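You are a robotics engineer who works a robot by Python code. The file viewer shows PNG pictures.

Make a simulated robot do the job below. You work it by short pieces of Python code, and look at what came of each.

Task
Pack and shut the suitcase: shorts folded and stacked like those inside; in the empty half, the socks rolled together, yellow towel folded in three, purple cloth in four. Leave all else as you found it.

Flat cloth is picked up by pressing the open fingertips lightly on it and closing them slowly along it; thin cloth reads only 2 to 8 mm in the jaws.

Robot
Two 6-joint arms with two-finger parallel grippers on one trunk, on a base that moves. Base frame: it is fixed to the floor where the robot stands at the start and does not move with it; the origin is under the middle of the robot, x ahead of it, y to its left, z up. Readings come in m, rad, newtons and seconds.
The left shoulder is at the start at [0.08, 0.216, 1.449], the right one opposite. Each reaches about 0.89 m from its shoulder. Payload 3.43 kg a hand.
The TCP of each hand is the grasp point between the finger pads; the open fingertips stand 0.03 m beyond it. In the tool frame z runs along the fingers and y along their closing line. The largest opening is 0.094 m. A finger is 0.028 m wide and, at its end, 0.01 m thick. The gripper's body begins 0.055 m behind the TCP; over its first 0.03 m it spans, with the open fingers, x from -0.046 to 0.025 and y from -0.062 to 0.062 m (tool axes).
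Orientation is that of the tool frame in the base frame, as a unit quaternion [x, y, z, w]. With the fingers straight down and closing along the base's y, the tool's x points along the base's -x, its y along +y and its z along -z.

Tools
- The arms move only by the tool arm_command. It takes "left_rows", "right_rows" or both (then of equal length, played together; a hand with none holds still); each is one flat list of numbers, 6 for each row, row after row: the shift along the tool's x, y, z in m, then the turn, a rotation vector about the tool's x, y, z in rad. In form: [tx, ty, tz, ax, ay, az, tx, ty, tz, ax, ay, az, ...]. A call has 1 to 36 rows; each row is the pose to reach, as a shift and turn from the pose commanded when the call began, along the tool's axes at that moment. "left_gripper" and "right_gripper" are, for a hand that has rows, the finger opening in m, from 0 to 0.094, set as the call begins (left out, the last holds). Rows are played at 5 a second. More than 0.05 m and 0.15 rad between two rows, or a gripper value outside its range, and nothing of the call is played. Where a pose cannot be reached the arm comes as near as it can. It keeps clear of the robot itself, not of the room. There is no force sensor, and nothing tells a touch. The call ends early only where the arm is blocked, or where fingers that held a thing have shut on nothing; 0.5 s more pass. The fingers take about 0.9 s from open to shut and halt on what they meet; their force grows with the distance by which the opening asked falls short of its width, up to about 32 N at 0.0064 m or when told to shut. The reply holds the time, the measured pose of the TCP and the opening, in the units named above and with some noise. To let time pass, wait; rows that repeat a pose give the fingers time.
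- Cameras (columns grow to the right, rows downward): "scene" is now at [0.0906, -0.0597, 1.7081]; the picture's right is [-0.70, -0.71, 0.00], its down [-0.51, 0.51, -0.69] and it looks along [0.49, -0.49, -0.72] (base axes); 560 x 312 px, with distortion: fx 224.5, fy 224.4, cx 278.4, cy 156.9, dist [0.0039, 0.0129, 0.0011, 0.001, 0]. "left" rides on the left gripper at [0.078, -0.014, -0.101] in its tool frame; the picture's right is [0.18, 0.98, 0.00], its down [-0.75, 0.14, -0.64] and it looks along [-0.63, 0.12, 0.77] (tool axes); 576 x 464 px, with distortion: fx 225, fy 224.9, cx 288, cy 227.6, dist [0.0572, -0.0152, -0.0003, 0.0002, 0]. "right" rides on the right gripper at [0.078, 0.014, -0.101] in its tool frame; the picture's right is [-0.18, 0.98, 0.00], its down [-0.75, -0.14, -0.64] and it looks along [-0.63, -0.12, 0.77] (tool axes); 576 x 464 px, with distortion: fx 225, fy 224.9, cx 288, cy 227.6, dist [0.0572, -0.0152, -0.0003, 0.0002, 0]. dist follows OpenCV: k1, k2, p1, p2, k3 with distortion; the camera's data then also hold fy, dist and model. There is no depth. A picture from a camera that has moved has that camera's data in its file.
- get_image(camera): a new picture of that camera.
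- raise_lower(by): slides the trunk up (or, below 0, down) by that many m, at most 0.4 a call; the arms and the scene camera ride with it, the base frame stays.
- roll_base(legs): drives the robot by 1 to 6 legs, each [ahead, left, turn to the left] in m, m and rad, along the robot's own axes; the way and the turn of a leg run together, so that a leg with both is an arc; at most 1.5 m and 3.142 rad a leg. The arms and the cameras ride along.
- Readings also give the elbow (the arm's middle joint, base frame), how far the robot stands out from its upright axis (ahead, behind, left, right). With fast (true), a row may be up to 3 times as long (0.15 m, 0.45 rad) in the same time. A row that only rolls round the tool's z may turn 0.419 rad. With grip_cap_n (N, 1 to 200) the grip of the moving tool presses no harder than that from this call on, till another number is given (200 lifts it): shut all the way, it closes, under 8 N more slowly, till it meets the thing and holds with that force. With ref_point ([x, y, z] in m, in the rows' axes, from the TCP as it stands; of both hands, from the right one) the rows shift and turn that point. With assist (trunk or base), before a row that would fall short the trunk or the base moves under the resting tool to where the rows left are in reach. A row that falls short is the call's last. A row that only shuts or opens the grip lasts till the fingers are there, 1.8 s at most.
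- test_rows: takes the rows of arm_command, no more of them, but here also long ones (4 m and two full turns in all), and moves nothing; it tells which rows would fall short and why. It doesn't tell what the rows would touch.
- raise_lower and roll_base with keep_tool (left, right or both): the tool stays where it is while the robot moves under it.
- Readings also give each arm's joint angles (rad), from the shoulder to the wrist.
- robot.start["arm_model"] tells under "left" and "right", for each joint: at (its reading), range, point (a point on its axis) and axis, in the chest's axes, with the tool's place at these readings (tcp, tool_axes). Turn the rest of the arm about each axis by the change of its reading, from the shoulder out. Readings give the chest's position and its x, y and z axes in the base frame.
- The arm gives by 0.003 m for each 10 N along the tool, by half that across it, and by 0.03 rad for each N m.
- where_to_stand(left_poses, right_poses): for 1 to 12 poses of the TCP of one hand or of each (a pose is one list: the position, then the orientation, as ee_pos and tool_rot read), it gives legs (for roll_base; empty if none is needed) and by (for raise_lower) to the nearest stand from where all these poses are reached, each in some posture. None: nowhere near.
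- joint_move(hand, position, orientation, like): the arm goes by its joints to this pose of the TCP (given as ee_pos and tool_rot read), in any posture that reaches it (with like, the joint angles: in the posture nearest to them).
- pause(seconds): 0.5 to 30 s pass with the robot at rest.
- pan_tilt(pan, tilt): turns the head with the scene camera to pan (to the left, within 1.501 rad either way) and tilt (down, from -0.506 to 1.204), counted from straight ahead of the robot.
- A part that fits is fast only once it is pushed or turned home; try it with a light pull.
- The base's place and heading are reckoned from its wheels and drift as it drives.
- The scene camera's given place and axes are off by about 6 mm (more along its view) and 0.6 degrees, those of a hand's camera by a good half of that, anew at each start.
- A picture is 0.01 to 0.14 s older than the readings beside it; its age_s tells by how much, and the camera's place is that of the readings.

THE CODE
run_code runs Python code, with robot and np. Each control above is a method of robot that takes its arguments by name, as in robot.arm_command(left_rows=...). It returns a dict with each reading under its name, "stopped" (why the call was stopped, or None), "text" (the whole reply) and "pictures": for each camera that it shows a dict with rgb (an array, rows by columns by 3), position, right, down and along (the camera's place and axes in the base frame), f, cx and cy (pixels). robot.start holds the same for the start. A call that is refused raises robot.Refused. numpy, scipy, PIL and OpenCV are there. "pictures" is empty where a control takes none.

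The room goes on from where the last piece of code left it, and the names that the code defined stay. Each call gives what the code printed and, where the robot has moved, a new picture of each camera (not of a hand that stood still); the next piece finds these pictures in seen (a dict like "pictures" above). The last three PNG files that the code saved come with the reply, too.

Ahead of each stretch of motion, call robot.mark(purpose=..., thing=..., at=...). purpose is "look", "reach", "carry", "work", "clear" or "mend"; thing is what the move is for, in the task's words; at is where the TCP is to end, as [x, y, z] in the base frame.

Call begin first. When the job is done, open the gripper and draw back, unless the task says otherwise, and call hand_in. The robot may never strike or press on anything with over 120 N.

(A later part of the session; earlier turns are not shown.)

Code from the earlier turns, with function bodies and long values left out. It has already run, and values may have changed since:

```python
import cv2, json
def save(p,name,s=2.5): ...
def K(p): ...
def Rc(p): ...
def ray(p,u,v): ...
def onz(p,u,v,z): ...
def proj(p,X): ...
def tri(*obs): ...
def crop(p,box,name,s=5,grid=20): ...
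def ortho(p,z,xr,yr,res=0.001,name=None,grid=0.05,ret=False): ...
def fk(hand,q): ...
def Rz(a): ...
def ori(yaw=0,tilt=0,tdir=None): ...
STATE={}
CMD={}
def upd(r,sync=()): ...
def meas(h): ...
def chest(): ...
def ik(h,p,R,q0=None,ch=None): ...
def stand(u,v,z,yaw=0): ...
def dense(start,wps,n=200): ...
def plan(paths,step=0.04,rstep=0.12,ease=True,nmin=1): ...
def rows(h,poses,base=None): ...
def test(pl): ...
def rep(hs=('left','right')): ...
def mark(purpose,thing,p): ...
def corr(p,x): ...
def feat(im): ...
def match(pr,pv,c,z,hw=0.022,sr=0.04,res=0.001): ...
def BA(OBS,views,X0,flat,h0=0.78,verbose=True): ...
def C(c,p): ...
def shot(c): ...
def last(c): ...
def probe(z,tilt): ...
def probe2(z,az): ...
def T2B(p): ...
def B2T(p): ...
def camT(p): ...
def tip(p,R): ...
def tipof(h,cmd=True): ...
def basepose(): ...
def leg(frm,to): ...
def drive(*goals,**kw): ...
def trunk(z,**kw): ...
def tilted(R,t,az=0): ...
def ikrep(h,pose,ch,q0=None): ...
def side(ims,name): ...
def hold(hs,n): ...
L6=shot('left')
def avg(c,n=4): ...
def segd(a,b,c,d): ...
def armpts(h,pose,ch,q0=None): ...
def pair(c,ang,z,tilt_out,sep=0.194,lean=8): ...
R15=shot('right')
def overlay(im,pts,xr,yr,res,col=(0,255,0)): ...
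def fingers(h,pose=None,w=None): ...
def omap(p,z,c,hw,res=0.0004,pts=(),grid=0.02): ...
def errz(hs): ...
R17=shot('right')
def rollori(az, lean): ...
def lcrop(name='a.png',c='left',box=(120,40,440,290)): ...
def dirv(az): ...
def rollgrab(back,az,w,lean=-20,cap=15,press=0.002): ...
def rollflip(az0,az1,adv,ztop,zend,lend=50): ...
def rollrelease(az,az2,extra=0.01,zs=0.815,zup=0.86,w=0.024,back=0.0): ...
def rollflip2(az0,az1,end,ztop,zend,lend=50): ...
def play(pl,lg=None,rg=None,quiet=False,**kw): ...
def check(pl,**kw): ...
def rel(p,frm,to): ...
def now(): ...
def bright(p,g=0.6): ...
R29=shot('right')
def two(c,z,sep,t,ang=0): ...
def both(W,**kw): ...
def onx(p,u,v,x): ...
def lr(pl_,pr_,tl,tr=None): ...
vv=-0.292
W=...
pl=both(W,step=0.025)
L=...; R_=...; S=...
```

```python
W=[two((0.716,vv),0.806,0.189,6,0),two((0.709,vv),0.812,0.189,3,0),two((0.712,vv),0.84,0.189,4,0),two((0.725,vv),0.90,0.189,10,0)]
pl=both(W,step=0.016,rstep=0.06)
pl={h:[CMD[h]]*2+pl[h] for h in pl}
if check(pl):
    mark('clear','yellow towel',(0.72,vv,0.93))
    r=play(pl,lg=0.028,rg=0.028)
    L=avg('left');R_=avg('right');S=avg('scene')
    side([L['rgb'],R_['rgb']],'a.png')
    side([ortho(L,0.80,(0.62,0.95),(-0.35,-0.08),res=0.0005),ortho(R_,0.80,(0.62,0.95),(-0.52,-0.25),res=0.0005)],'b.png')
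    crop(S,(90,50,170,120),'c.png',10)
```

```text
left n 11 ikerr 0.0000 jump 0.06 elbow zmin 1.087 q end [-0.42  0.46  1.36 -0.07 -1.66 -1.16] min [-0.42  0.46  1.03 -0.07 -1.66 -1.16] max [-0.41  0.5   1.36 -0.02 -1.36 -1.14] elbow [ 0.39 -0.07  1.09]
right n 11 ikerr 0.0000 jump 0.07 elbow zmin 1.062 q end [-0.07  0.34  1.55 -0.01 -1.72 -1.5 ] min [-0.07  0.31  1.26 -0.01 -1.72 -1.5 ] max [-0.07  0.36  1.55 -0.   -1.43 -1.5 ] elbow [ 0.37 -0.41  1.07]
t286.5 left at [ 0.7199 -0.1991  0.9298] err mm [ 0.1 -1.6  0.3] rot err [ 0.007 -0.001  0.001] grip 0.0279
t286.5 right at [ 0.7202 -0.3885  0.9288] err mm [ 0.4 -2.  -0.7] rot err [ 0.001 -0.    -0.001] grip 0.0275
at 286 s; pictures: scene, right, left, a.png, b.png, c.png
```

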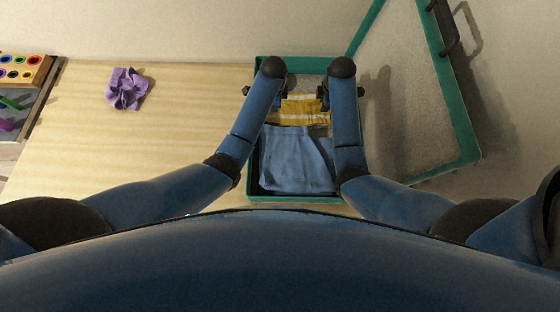

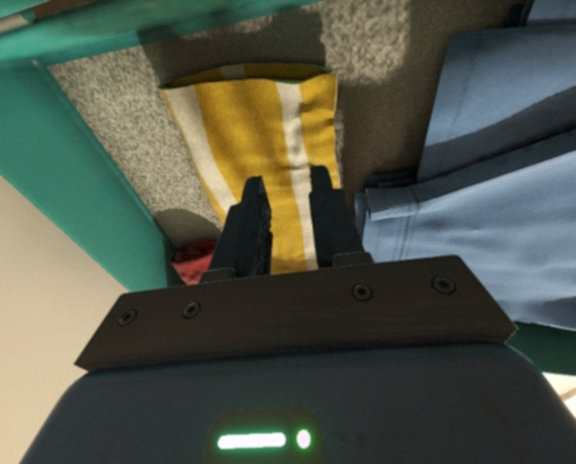

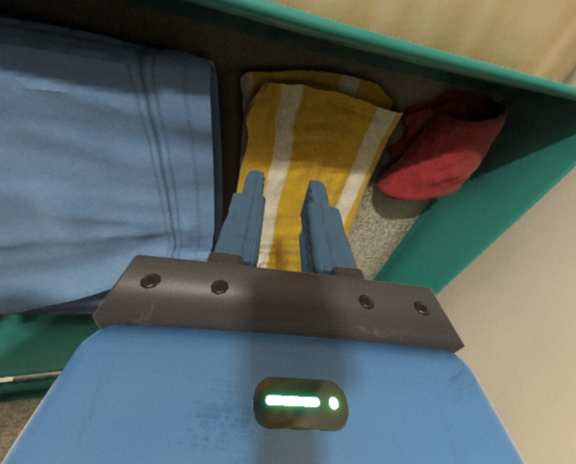

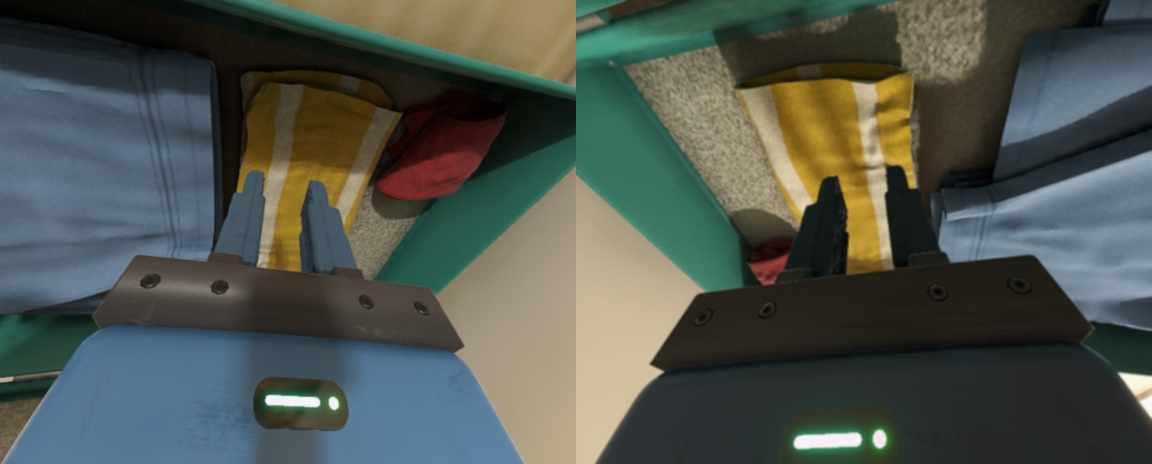

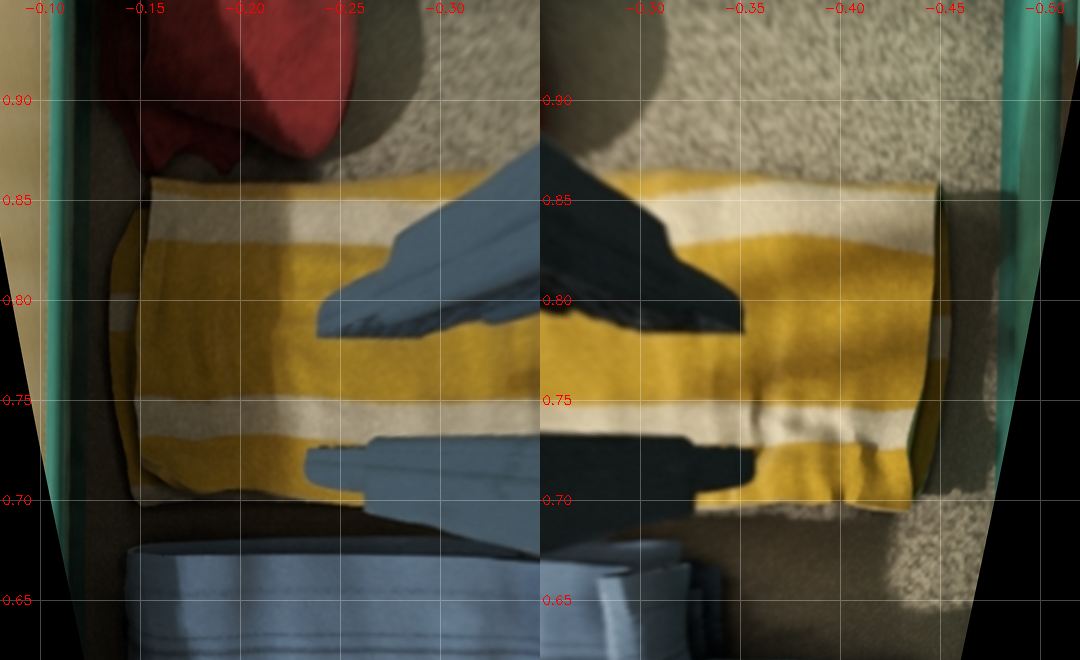

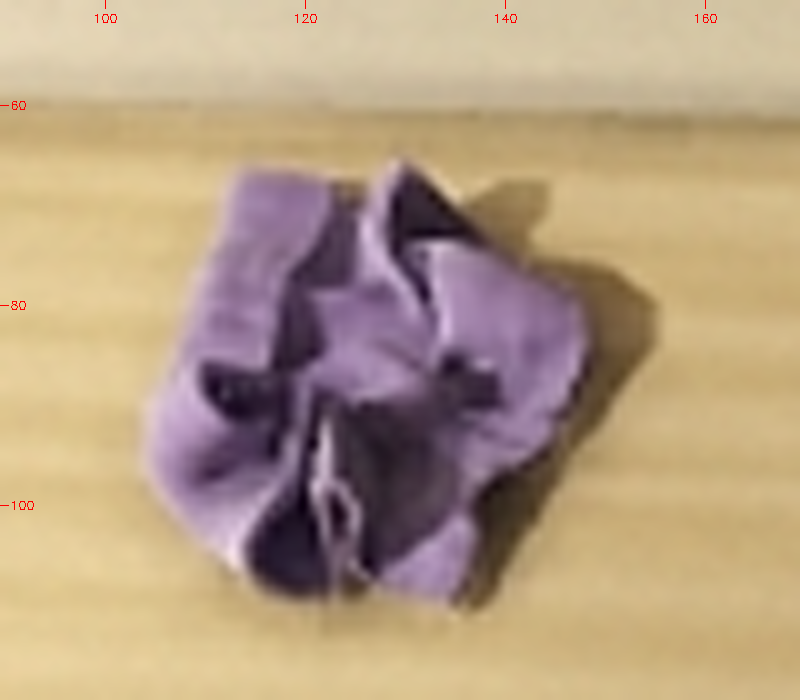

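```python
b=now()
W=[two((0.745,-0.275),0.94,0.195,15,0),two((0.77,-0.225),0.965,0.23,19,0),two((0.78,b[1]+0.03),0.965,0.26,20,0)]
pl=both(W,step=0.04)
if check(pl):
    mark('reach','purple cloth',(0.78,0.45,0.99))
    r=play(pl,lg=0.04,rg=0.04)
    r=drive((0.15,0.42,0))
    print(tipof('left'),tipof('right'))
    L=avg('left');R_=avg('right');S=avg('scene')
    side([L['rgb'],R_['rgb']],'a.png')
    side([ortho(L,0.80,(0.72,1.05),(0.32,0.60),res=0.0005),ortho(R_,0.80,(0.72,1.05),(0.32,0.60),res=0.0005)],'b.png')
    ortho(S,0.80,(0.72,1.05),(0.32,0.60),res=0.0005,name='c.png')
```

```text
left n 7 ikerr 0.0000 jump 0.08 elbow zmin 1.081 q end [-0.11  0.43  1.59 -0.04 -1.67 -1.48] min [-0.41  0.43  1.41 -0.1  -1.7  -1.48] max [-0.11  0.47  1.59 -0.04 -1.67 -1.18] elbow [ 0.4  -0.01  1.08]
right n 7 ikerr 0.0000 jump 0.04 elbow zmin 1.068 q end [-0.24  0.46  1.55 -0.08 -1.66 -1.35] min [-0.24  0.35  1.55 -0.08 -1.73 -1.49] max [-0.08  0.46  1.63 -0.02 -1.66 -1.35] elbow [ 0.4  -0.37  1.09]
t288.3 left at [ 0.7698 -0.042   0.9928] err mm [ 0.  -1.7 -0.4] rot err [-0.002  0.    -0.003] grip 0.0399
t288.3 right at [ 0.7697 -0.3019  0.9927] err mm [-0.1 -1.7 -0.5] rot err [0.001 0.006 0.   ] grip 0.0396
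base [0.154 0.407] -1.0 stopped None
[0.8031 0.5565 0.9654] [0.7988 0.2969 0.9643]
at 292 s; pictures: scene, right, left, a.png, b.png, c.png
```

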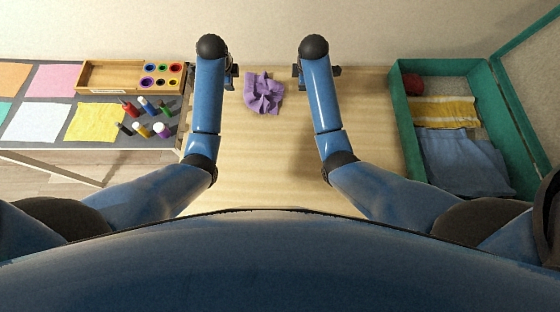

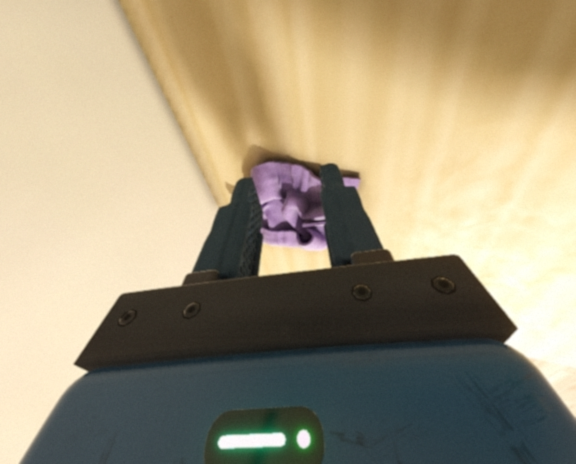

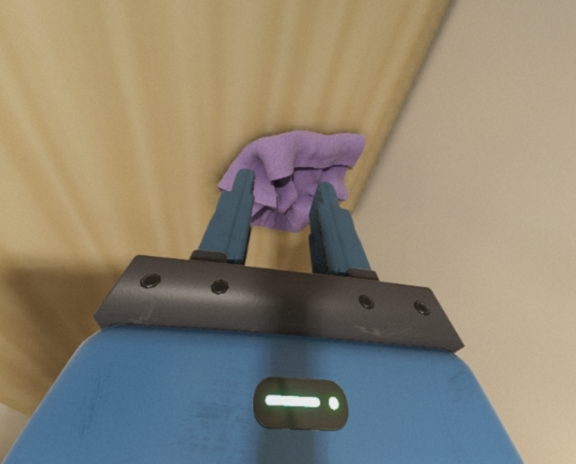

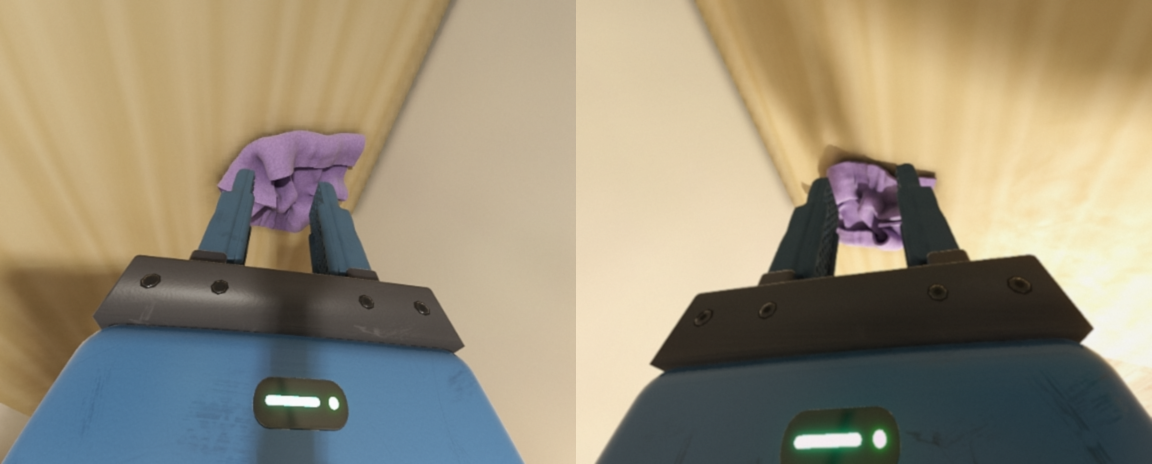

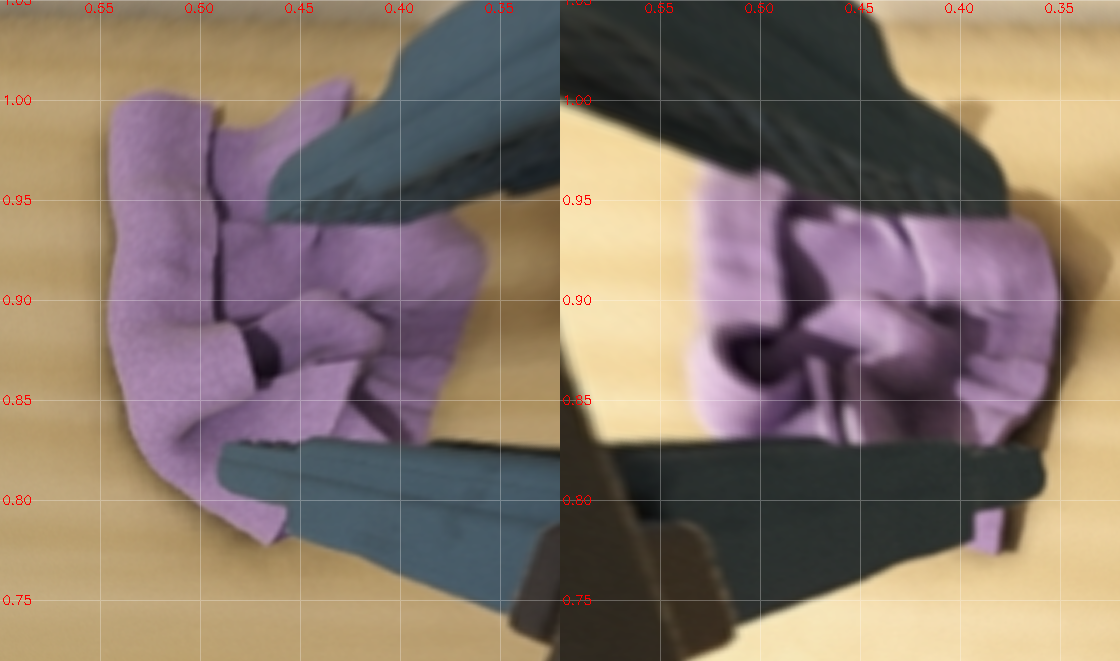

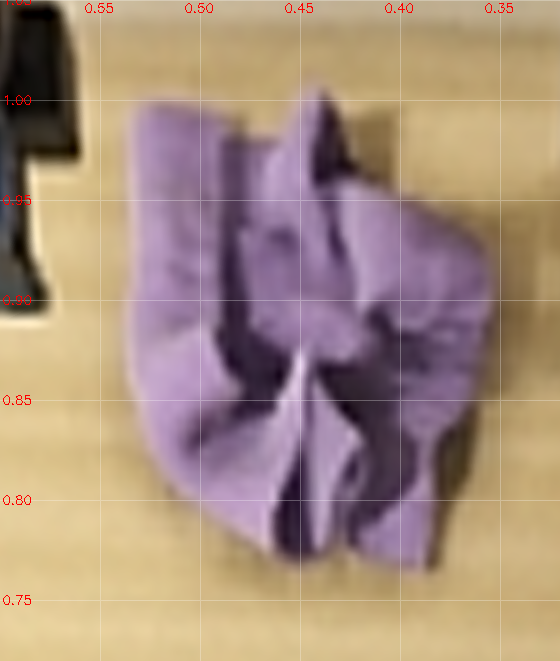

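```python
L=avg('left',8);R_=avg('right',8);S=avg('scene',10)
crop(L,(210,120,380,245),'a.png',7,10)
crop(R_,(235,145,375,260),'b.png',8,10)
crop(S,(232,62,296,122),'c.png',14,10)
PL0,PR0,PS0=L,R_,S
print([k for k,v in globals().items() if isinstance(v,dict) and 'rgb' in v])
```

```text
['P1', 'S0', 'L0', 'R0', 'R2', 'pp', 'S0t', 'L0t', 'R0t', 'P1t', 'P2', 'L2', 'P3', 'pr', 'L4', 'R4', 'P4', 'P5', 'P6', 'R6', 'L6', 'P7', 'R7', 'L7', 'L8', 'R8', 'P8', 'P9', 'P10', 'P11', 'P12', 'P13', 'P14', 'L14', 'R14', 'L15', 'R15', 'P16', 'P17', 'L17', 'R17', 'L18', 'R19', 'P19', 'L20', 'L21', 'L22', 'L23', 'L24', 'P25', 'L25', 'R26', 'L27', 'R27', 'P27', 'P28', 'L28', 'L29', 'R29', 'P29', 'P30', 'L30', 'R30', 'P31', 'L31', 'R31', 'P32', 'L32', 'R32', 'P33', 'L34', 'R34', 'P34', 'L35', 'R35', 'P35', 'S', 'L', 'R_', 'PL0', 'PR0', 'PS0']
at 292 s; pictures: a.png, b.png, c.png
```

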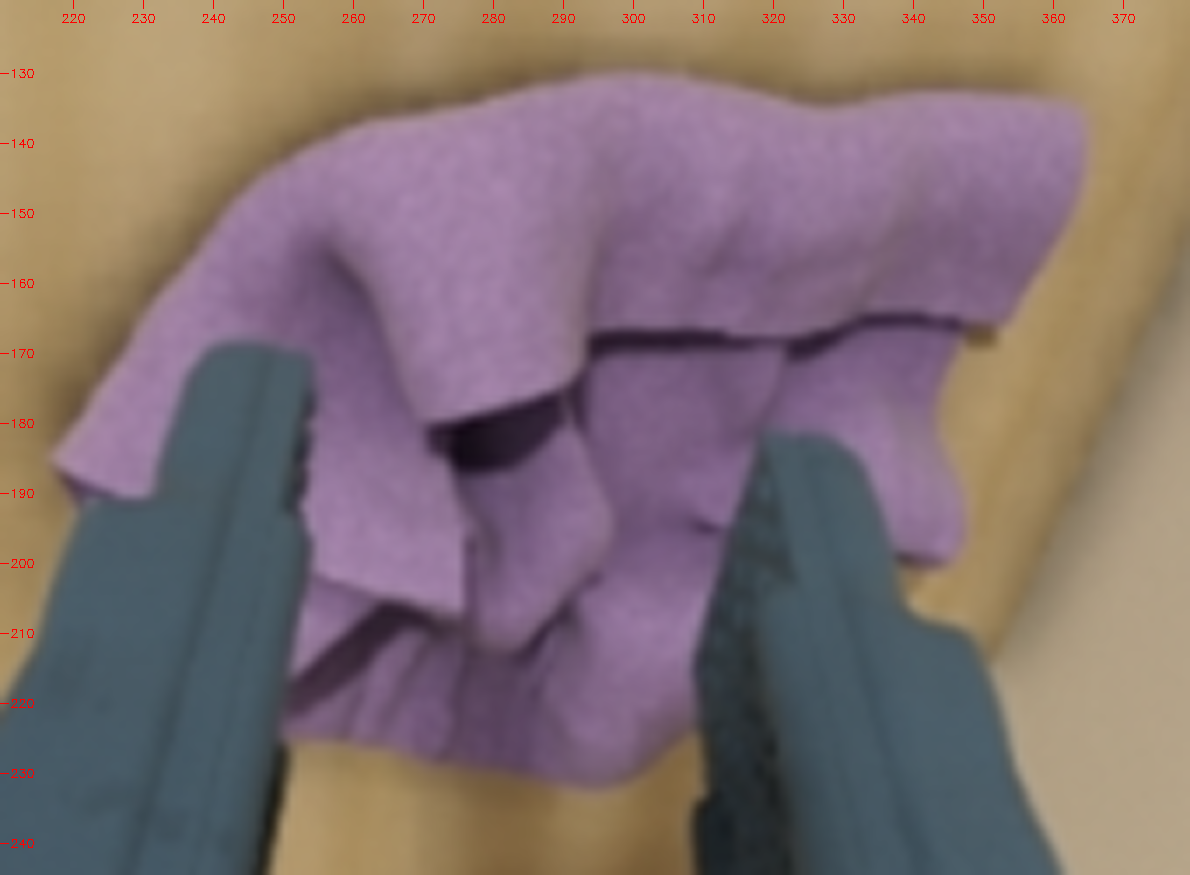

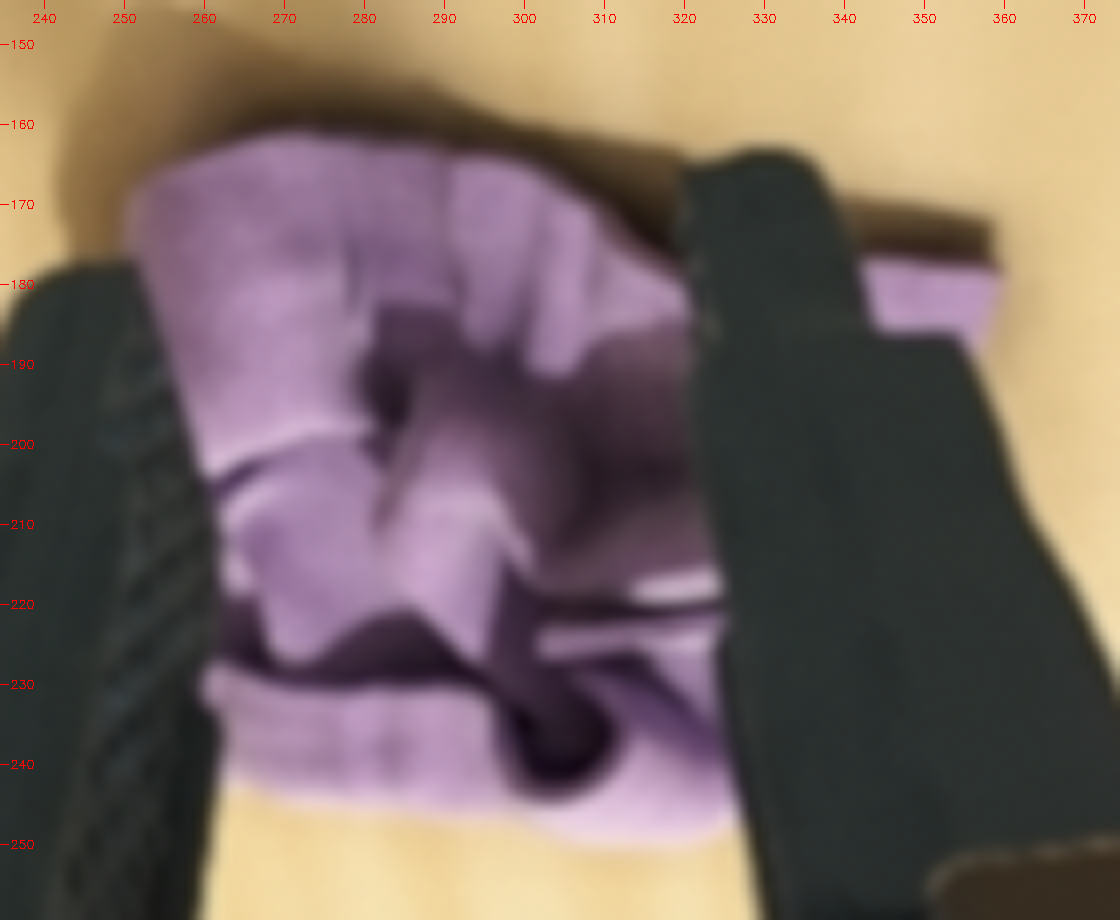

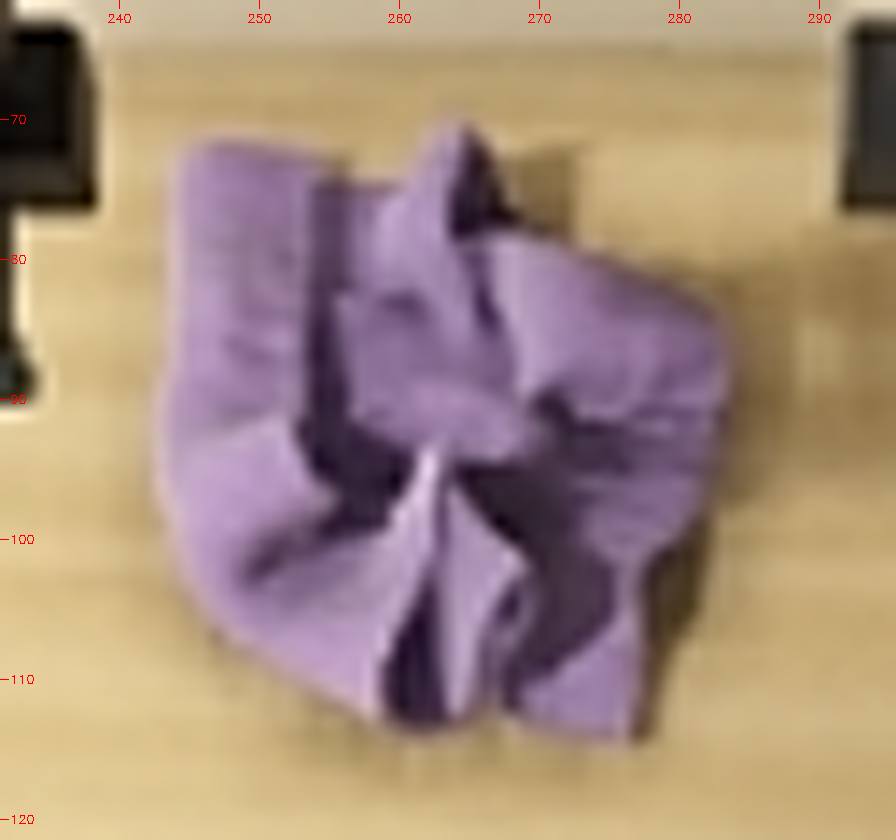

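```python
print('B',tri((L,275.7,207),(S,262.3,93.3),(R_,301.8,224.5)))
print('B LR',tri((L,275.7,207),(R_,301.8,224.5)))
print('A',tri((S,276.7,114.2),(R_,359.7,178)))
print('near fold',tri((L,217,185.5),(S,258.6,113)))
print('C',tri((L,353,166),(S,255.5,73)))
print('arch',tri((L,290.5,174.5),(S,252,91),(R_,297,240)))
print('edge low',tri((L,276,196),(S,259,98)))
for nm,p in [(k,v) for k,v in globals().items() if isinstance(v,dict) and 'rgb' in v and k[0] in 'LR']:
    d=np.linalg.norm(p['position']-[0.85,0.45,0.8])
    if d<0.45: print(nm,p['position'].round(2),round(d,2),proj(p,[0.85,0.45,0.8]).round())
```

```text
B (array([0.8563, 0.4457, 0.8294]), [array([-0.6, -1.2]), array([ 0.4, -0.6]), array([0.8, 0.3])])
B LR (array([0.8571, 0.4442, 0.8304]), [array([-0., -0.]), array([-0.,  0.])])
A (array([0.7741, 0.3868, 0.789 ]), [array([-0., -0.]), array([ 0.1, -0.1])])
near fold (array([0.7775, 0.4642, 0.7956]), [array([-0.5, -0.4]), array([ 0.1, -0.2])])
C (array([1.0119, 0.4842, 0.7796]), [array([-1.3, -0.5]), array([-0. , -0.6])])
arch (array([0.8766, 0.4923, 0.8186]), [array([-0.2, -0.8]), array([ 0.2, -0.4]), array([ 0.8, -0. ])])
edge low (array([0.8518, 0.4598, 0.8146]), [array([-5.6, -3.5]), array([ 0.7, -2.2])])
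L4 [0.51 0.44 0.97] 0.38 [[727. 142.]]
R6 [0.85 0.06 0.94] 0.41 [[431. 632.]]
L6 [0.74 0.45 0.95] 0.19 [[488.  87.]]
R7 [0.85 0.07 0.98] 0.42 [[473. 617.]]
L7 [0.75 0.39 0.99] 0.22 [[420. -85.]]
R8 [0.77 0.14 0.96] 0.36 [[691.  96.]]
R15 [0.61 0.52 0.94] 0.29 [[155. 262.]]
L17 [0.56 0.63 0.99] 0.39 [[315. 247.]]
R17 [0.63 0.34 1.  ] 0.32 [[374. 205.]]
L18 [0.69 0.77 0.97] 0.39 [[244. 333.]]
R19 [0.63 0.35 1.  ] 0.32 [[373. 205.]]
L20 [0.64 0.74 0.98] 0.4 [[274. 328.]]
L21 [0.59 0.72 0.98] 0.42 [[321. 316.]]
L22 [0.6  0.72 1.  ] 0.42 [[423. 309.]]
L23 [0.58 0.73 1.  ] 0.44 [[518. 288.]]
L28 [0.77 0.73 1.03] 0.37 [[201. 272.]]
L29 [0.82 0.86 0.96] 0.44 [[312. 316.]]
R29 [0.66 0.57 0.95] 0.27 [[ 45. 186.]]
L34 [0.7  0.33 0.96] 0.25 [[ 68. 456.]]
L [0.75 0.64 1.09] 0.36 [[266. 193.]]
R_ [0.74 0.22 1.08] 0.38 [[312. 216.]]
at 292 s; pictures: none, as the robot has not moved
```

```python
ims=[]
for p,box in [(L6,(400,20,560,160)),(R17,(300,130,460,270)),(R15,(80,190,240,330))]:
    x0,y0,x1,y1=box
    ims.append(cv2.resize(np.ascontiguousarray(p['rgb'][y0:y1,x0:x1]),None,fx=5,fy=5,interpolation=cv2.INTER_CUBIC))
side(ims[:2],'a.png')
crop(L6,(380,0,576,180),'b.png',5)
crop(R29,(0,110,160,270),'c.png',5)
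```

```text
at 292 s; pictures: a.png, b.png, c.png
```

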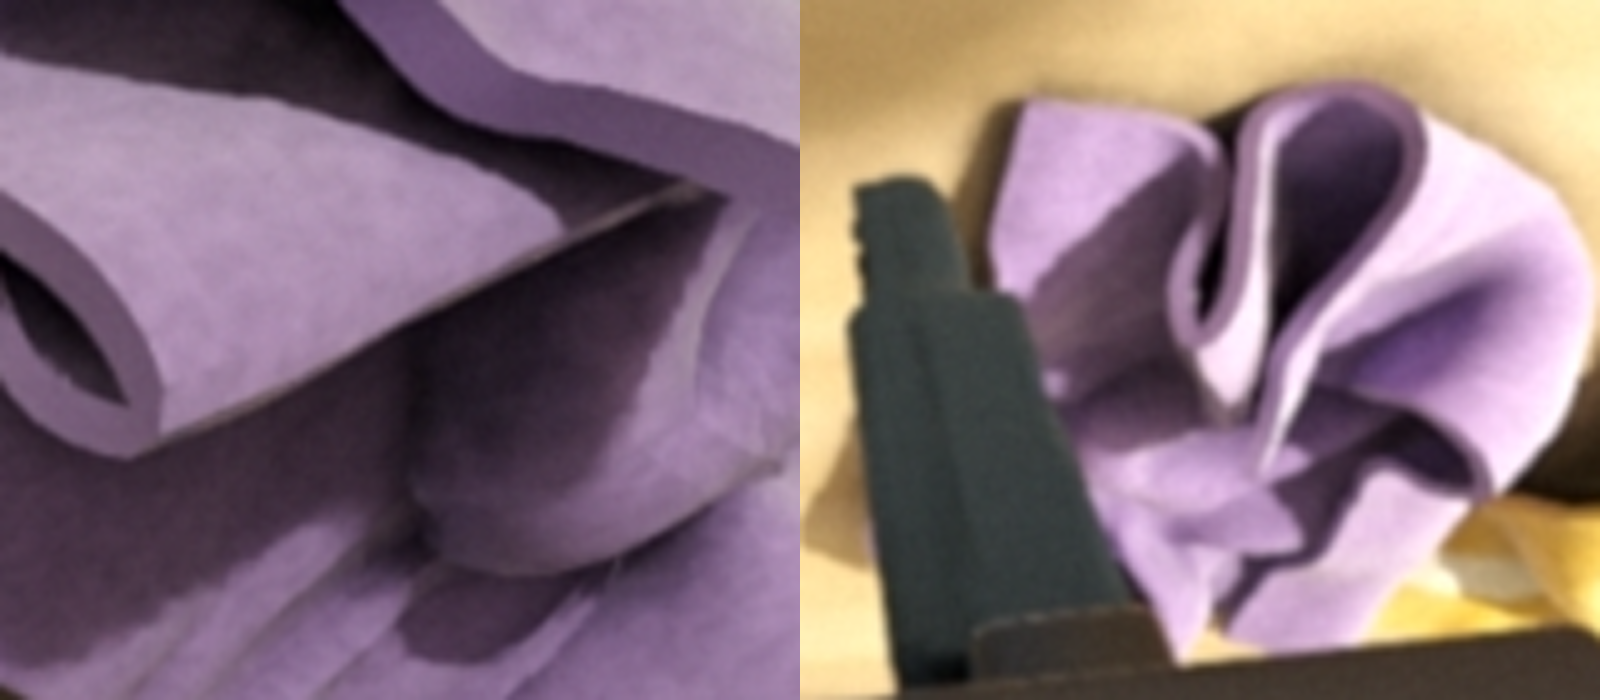

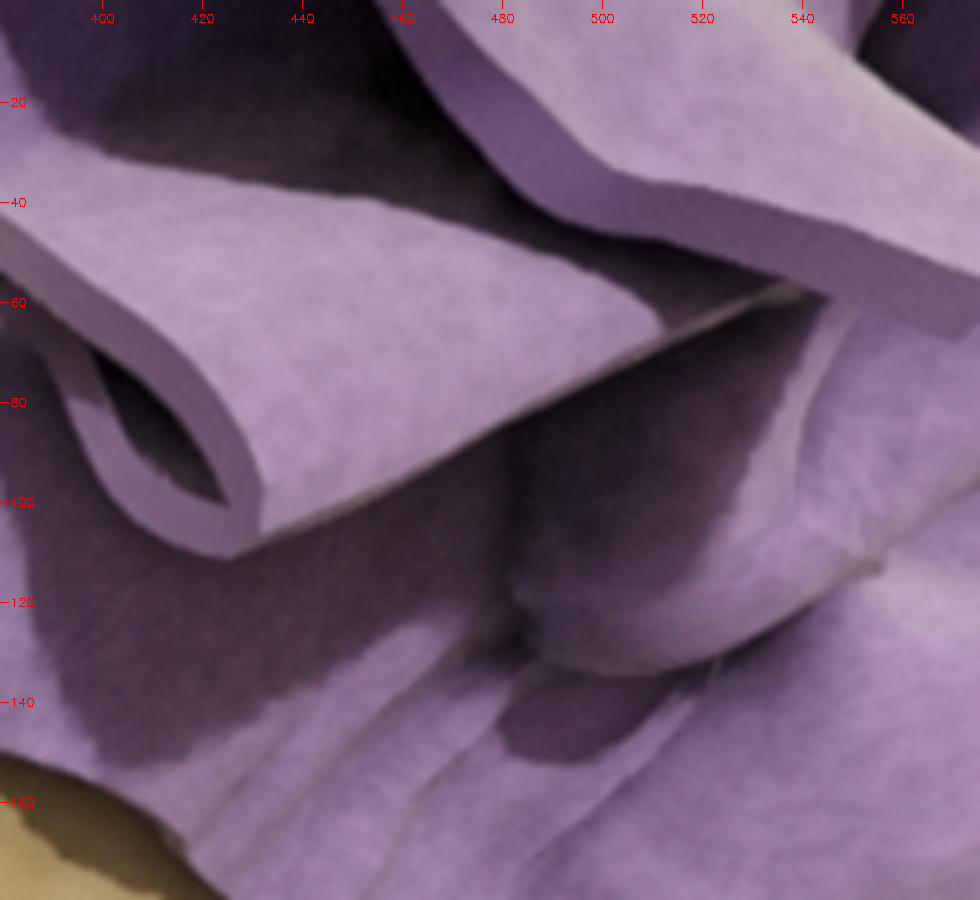

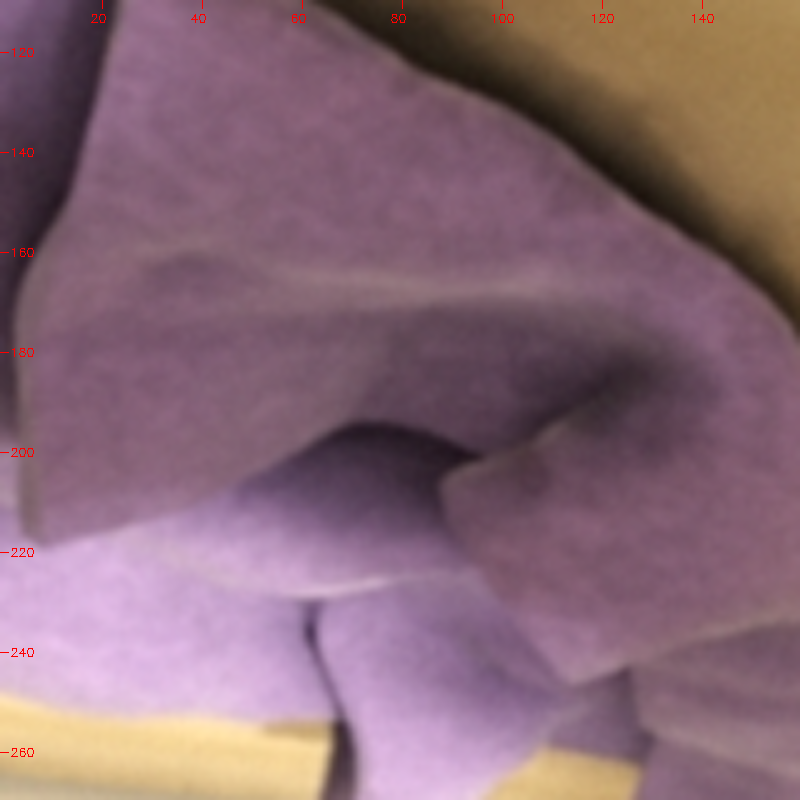

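```python
for h in ('left','right'):
    print([np.round(j['range'],2).tolist() for j in robot.start['arm_model'][h]['joints']] if 'joints' in robot.start['arm_model'][h] else robot.start['arm_model'][h].keys())
b=now();print(b,STATE['left_joint angles'],STATE['right_joint angles'])
for zz in (1.30,1.33):
    st=stand(b[0],b[1],zz,b[2])
    for yaw in (-180,-170,0):
        ikrep('left',tip((0.85,0.446,0.813),tilted(ori(yaw),12,0)),st,q0=list(STATE['left_joint angles']))
    ikrep('right',tip((0.785,0.40,0.782),tilted(ori(90),3,0)),st,q0=list(STATE['right_joint angles']))
# details from older pictures, aligned on B
print(tri((R17,392.5,224.5),(L6,573,66)))
print('arch tip',tri((R17,379,199),(L6,431,107)))
print('arch tip now',tri((S,269,101.5),(L,266,207)))
```

```text
dict_keys(['at', 'range', 'point', 'axis', 'slides', 'tcp', 'tool_axes'])
dict_keys(['at', 'range', 'point', 'axis', 'slides', 'tcp', 'tool_axes'])
(np.float64(0.1542602534271811), np.float64(0.406839764787787), np.float64(-0.9740282517224004)) [-0.11, 0.428, 0.0, 1.597, -0.037, -1.676, -1.475] [-0.239, 0.459, 0.0, 1.543, -0.079, -1.667, -1.351]
left [0.84 0.45 0.84] err 0.0000 [-0.28  0.74  0.91 -0.06 -1.44 -2.84] elbow [0.5  0.54 1.06]
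left [0.84 0.45 0.84] err 0.0000 [-0.28  0.74  0.91 -0.06 -1.44 -2.66] elbow [0.5  0.54 1.06]
left [0.84 0.45 0.84] err 0.0000 [-0.28  0.74  0.91 -0.06 -1.44  0.3 ] elbow [0.5  0.54 1.06]
right [0.78 0.4  0.81] err 0.0000 [-0.39  0.71  0.88 -0.02 -1.54 -1.2 ] elbow [0.48 0.29 1.05]
left [0.84 0.45 0.84] err 0.0000 [-0.28  0.75  0.79 -0.06 -1.34 -2.83] elbow [0.5  0.54 1.09]
left [0.84 0.45 0.84] err 0.0000 [-0.28  0.75  0.79 -0.06 -1.34 -2.66] elbow [0.5  0.54 1.09]
left [0.84 0.45 0.84] err 0.0000 [-0.28  0.75  0.79 -0.06 -1.34  0.31] elbow [0.5  0.54 1.09]
right [0.78 0.4  0.81] err 0.0000 [-0.39  0.73  0.74 -0.02 -1.42 -1.2 ] elbow [0.48 0.29 1.09]
(array([0.8526, 0.4629, 0.8326]), [array([-0.2,  0.5]), array([-1.3, -1. ])])
arch tip (array([0.8091, 0.4385, 0.8276]), [array([ 0.4, -0.6]), array([1. , 1.3])])
arch tip now (array([0.8511, 0.4176, 0.7855]), [array([ 0.5, -1.7]), array([-3.9, -2.4])])
at 292 s; pictures: none, as the robot has not moved
```

```python
print(np.round(robot.start['arm_model']['left']['range'],2).tolist())
rg6=robot.start['arm_model']['left']['range'][-1]
YB=-180 if rg6[0]<-2.95 else 0
print(YB)
mark('reach','purple cloth',(0.845,0.446,0.84))
r=trunk(1.31)
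print(tipof('left'),tipof('right'))
RB=tilted(ori(YB-6),10,0)
W=[(tip((0.825,0.50,0.885),tilted(ori((YB-90)/2),15,0)),tip((0.775,0.29,0.875),tilted(ori(90),14,0))),
   (tip((0.843,0.447,0.862),RB),tip((0.755,0.28,0.86),tilted(ori(90),8,0)))]
pl=both(W,step=0.03,rstep=0.14)
if check(pl):
    r=play(pl,lg=0.024,rg=0.036)
    L=avg('left');R_=avg('right');S=avg('scene')
    crop(L,(170,40,420,290),'a.png',4)
    crop(R_,(130,80,400,290),'b.png',4)
    side([omap(L,0.825,(0.85,0.445),0.07,res=0.00025,pts=fingers('left')),omap(R_,0.79,(0.79,0.40),0.07,res=0.00025)],'c.png')
```

```text
[[-1.87, 1.87], [-1.15, 2.16], [0.0, 0.0], [0.03, 2.57], [-2.86, 2.86], [-2.01, 2.01], [-3.0, 3.0]]
-180
chest z 1.3098 stopped None
[0.8031 0.5582 0.8811] [0.7986 0.2984 0.8797]
left n 14 ikerr 0.0000 jump 0.12 elbow zmin 0.998 q end [-0.29  0.73  1.04 -0.05 -1.61 -2.95] min [-0.29  0.44  1.04 -0.06 -1.7  -2.95] max [-0.12  0.73  1.58 -0.04 -1.61 -1.54] elbow [0.5  0.54 1.07]
right n 14 ikerr 0.0000 jump 0.02 elbow zmin 1.000 q end [-0.2   0.45  1.53 -0.03 -1.84 -1.4 ] min [-0.24  0.45  1.53 -0.08 -1.84 -1.4 ] max [-0.2   0.46  1.56 -0.03 -1.68 -1.35] elbow [0.42 0.22 1.  ]
t296.9 left at [0.8381 0.4473 0.8902] err mm [ 0.3  0.3 -1.3] rot err [-0.002  0.003 -0.   ] grip 0.024
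t296.9 right at [0.7512 0.2798 0.8889] err mm [ 0.4 -0.2 -0.8] rot err [ 0.005 -0.005 -0.003] grip 0.0355
at 297 s; pictures: scene, right, left, a.png, b.png, c.png
```

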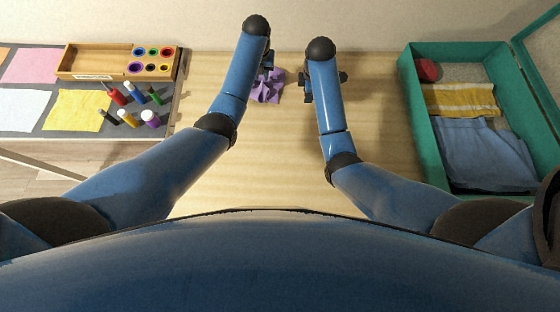

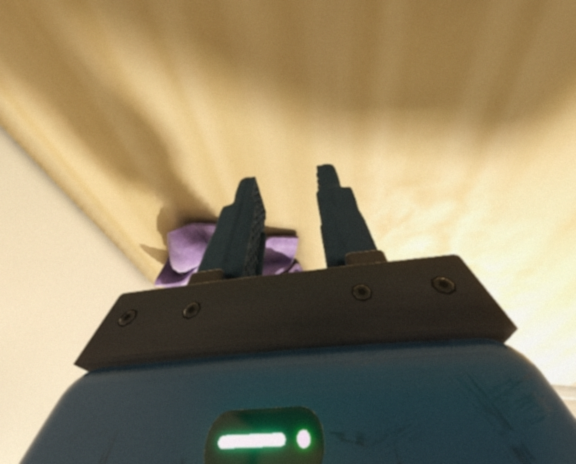

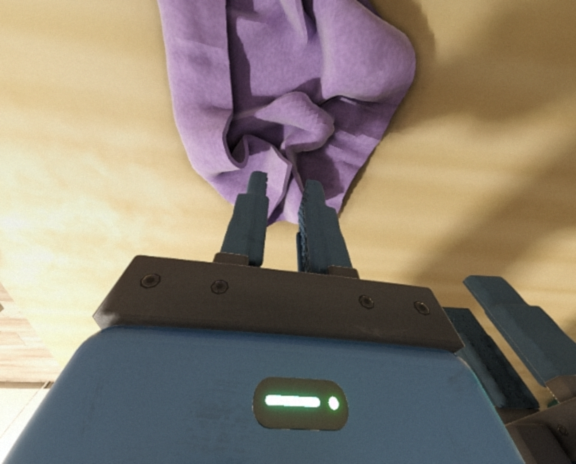

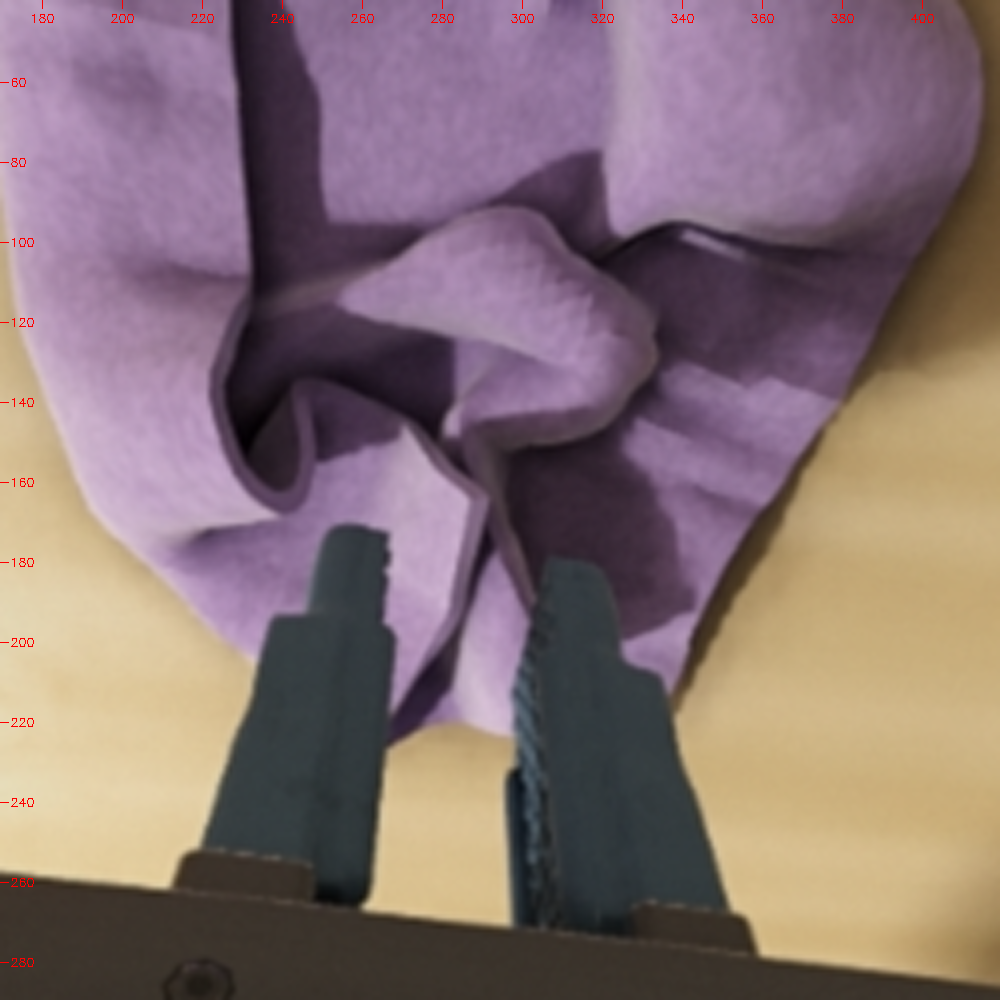

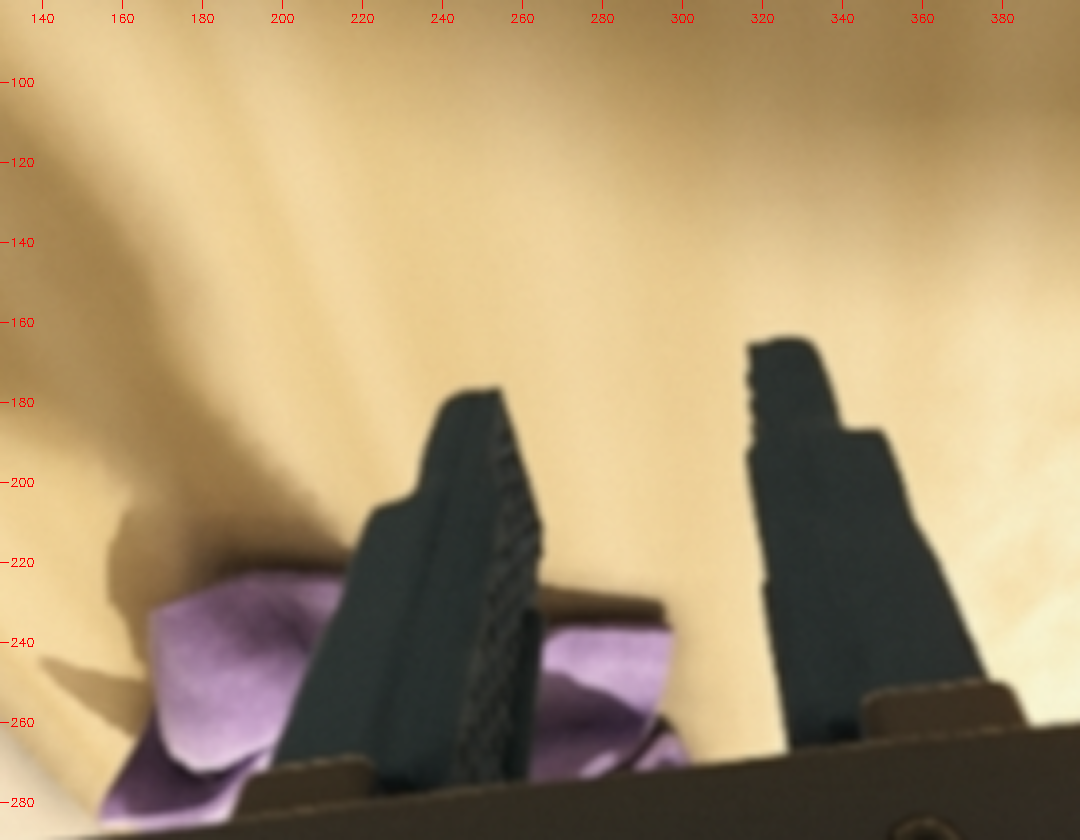

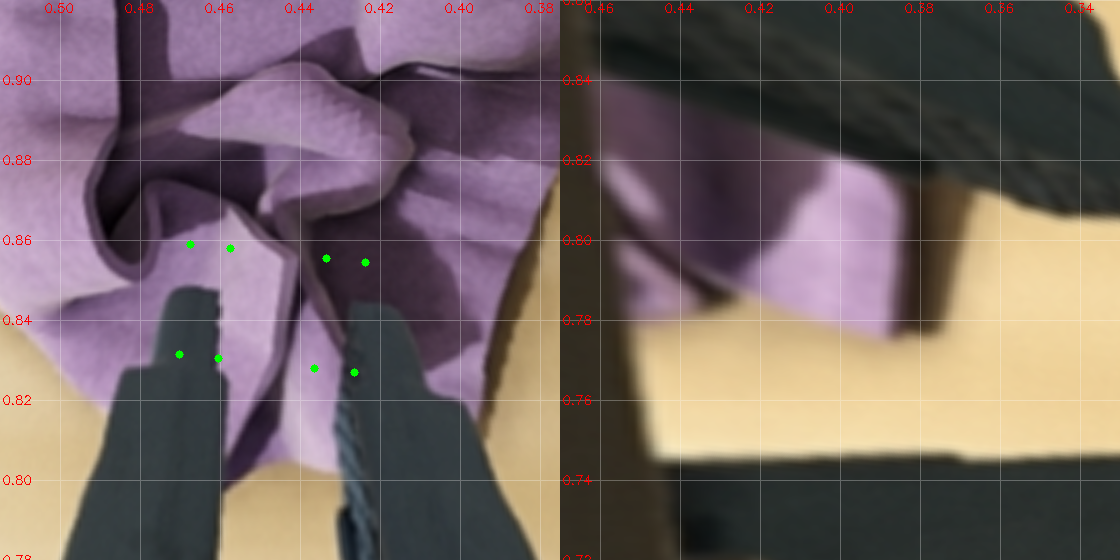

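```python
PL1=L
print(tri((L,289,163),(PL0,275.7,207),(PR0,301.8,224.5)))
pl=plan({'left':[tip((0.849,0.446,0.835),RB),tip((0.851,0.446,0.8135),RB)]},step=0.016)
if check(pl):
    r=play(pl)
    La=avg('left')
    r=play(hold(['left'],1),lg=0,grip_cap_n=28)
    L=avg('left')
    crop(La,(190,70,390,270),'a.png',4);crop(L,(190,70,390,270),'b.png',4)
```

```text
(array([0.8573, 0.4437, 0.8303]), [array([-0.9,  0.4]), array([0. , 0.2]), array([-0.2, -0.3])])
left n 5 ikerr 0.0000 jump 0.06 elbow zmin 1.066 q end [-0.28  0.76  0.83 -0.05 -1.43 -2.95] min [-0.28  0.74  0.83 -0.05 -1.58 -2.95] max [-0.28  0.76  1.01 -0.05 -1.43 -2.95] elbow [0.51 0.54 1.07]
t299.1 left at [0.8459 0.4451 0.8426] err mm [ 0.1 -0.9 -0.4] rot err [-0.005  0.002  0.003] grip 0.024
t300.8 left at [0.8454 0.4449 0.8417] err mm [-0.4 -1.1 -1.3] rot err [-0.005  0.004  0.003] grip 0.0027
at 301 s; pictures: scene, left, a.png, b.png
```

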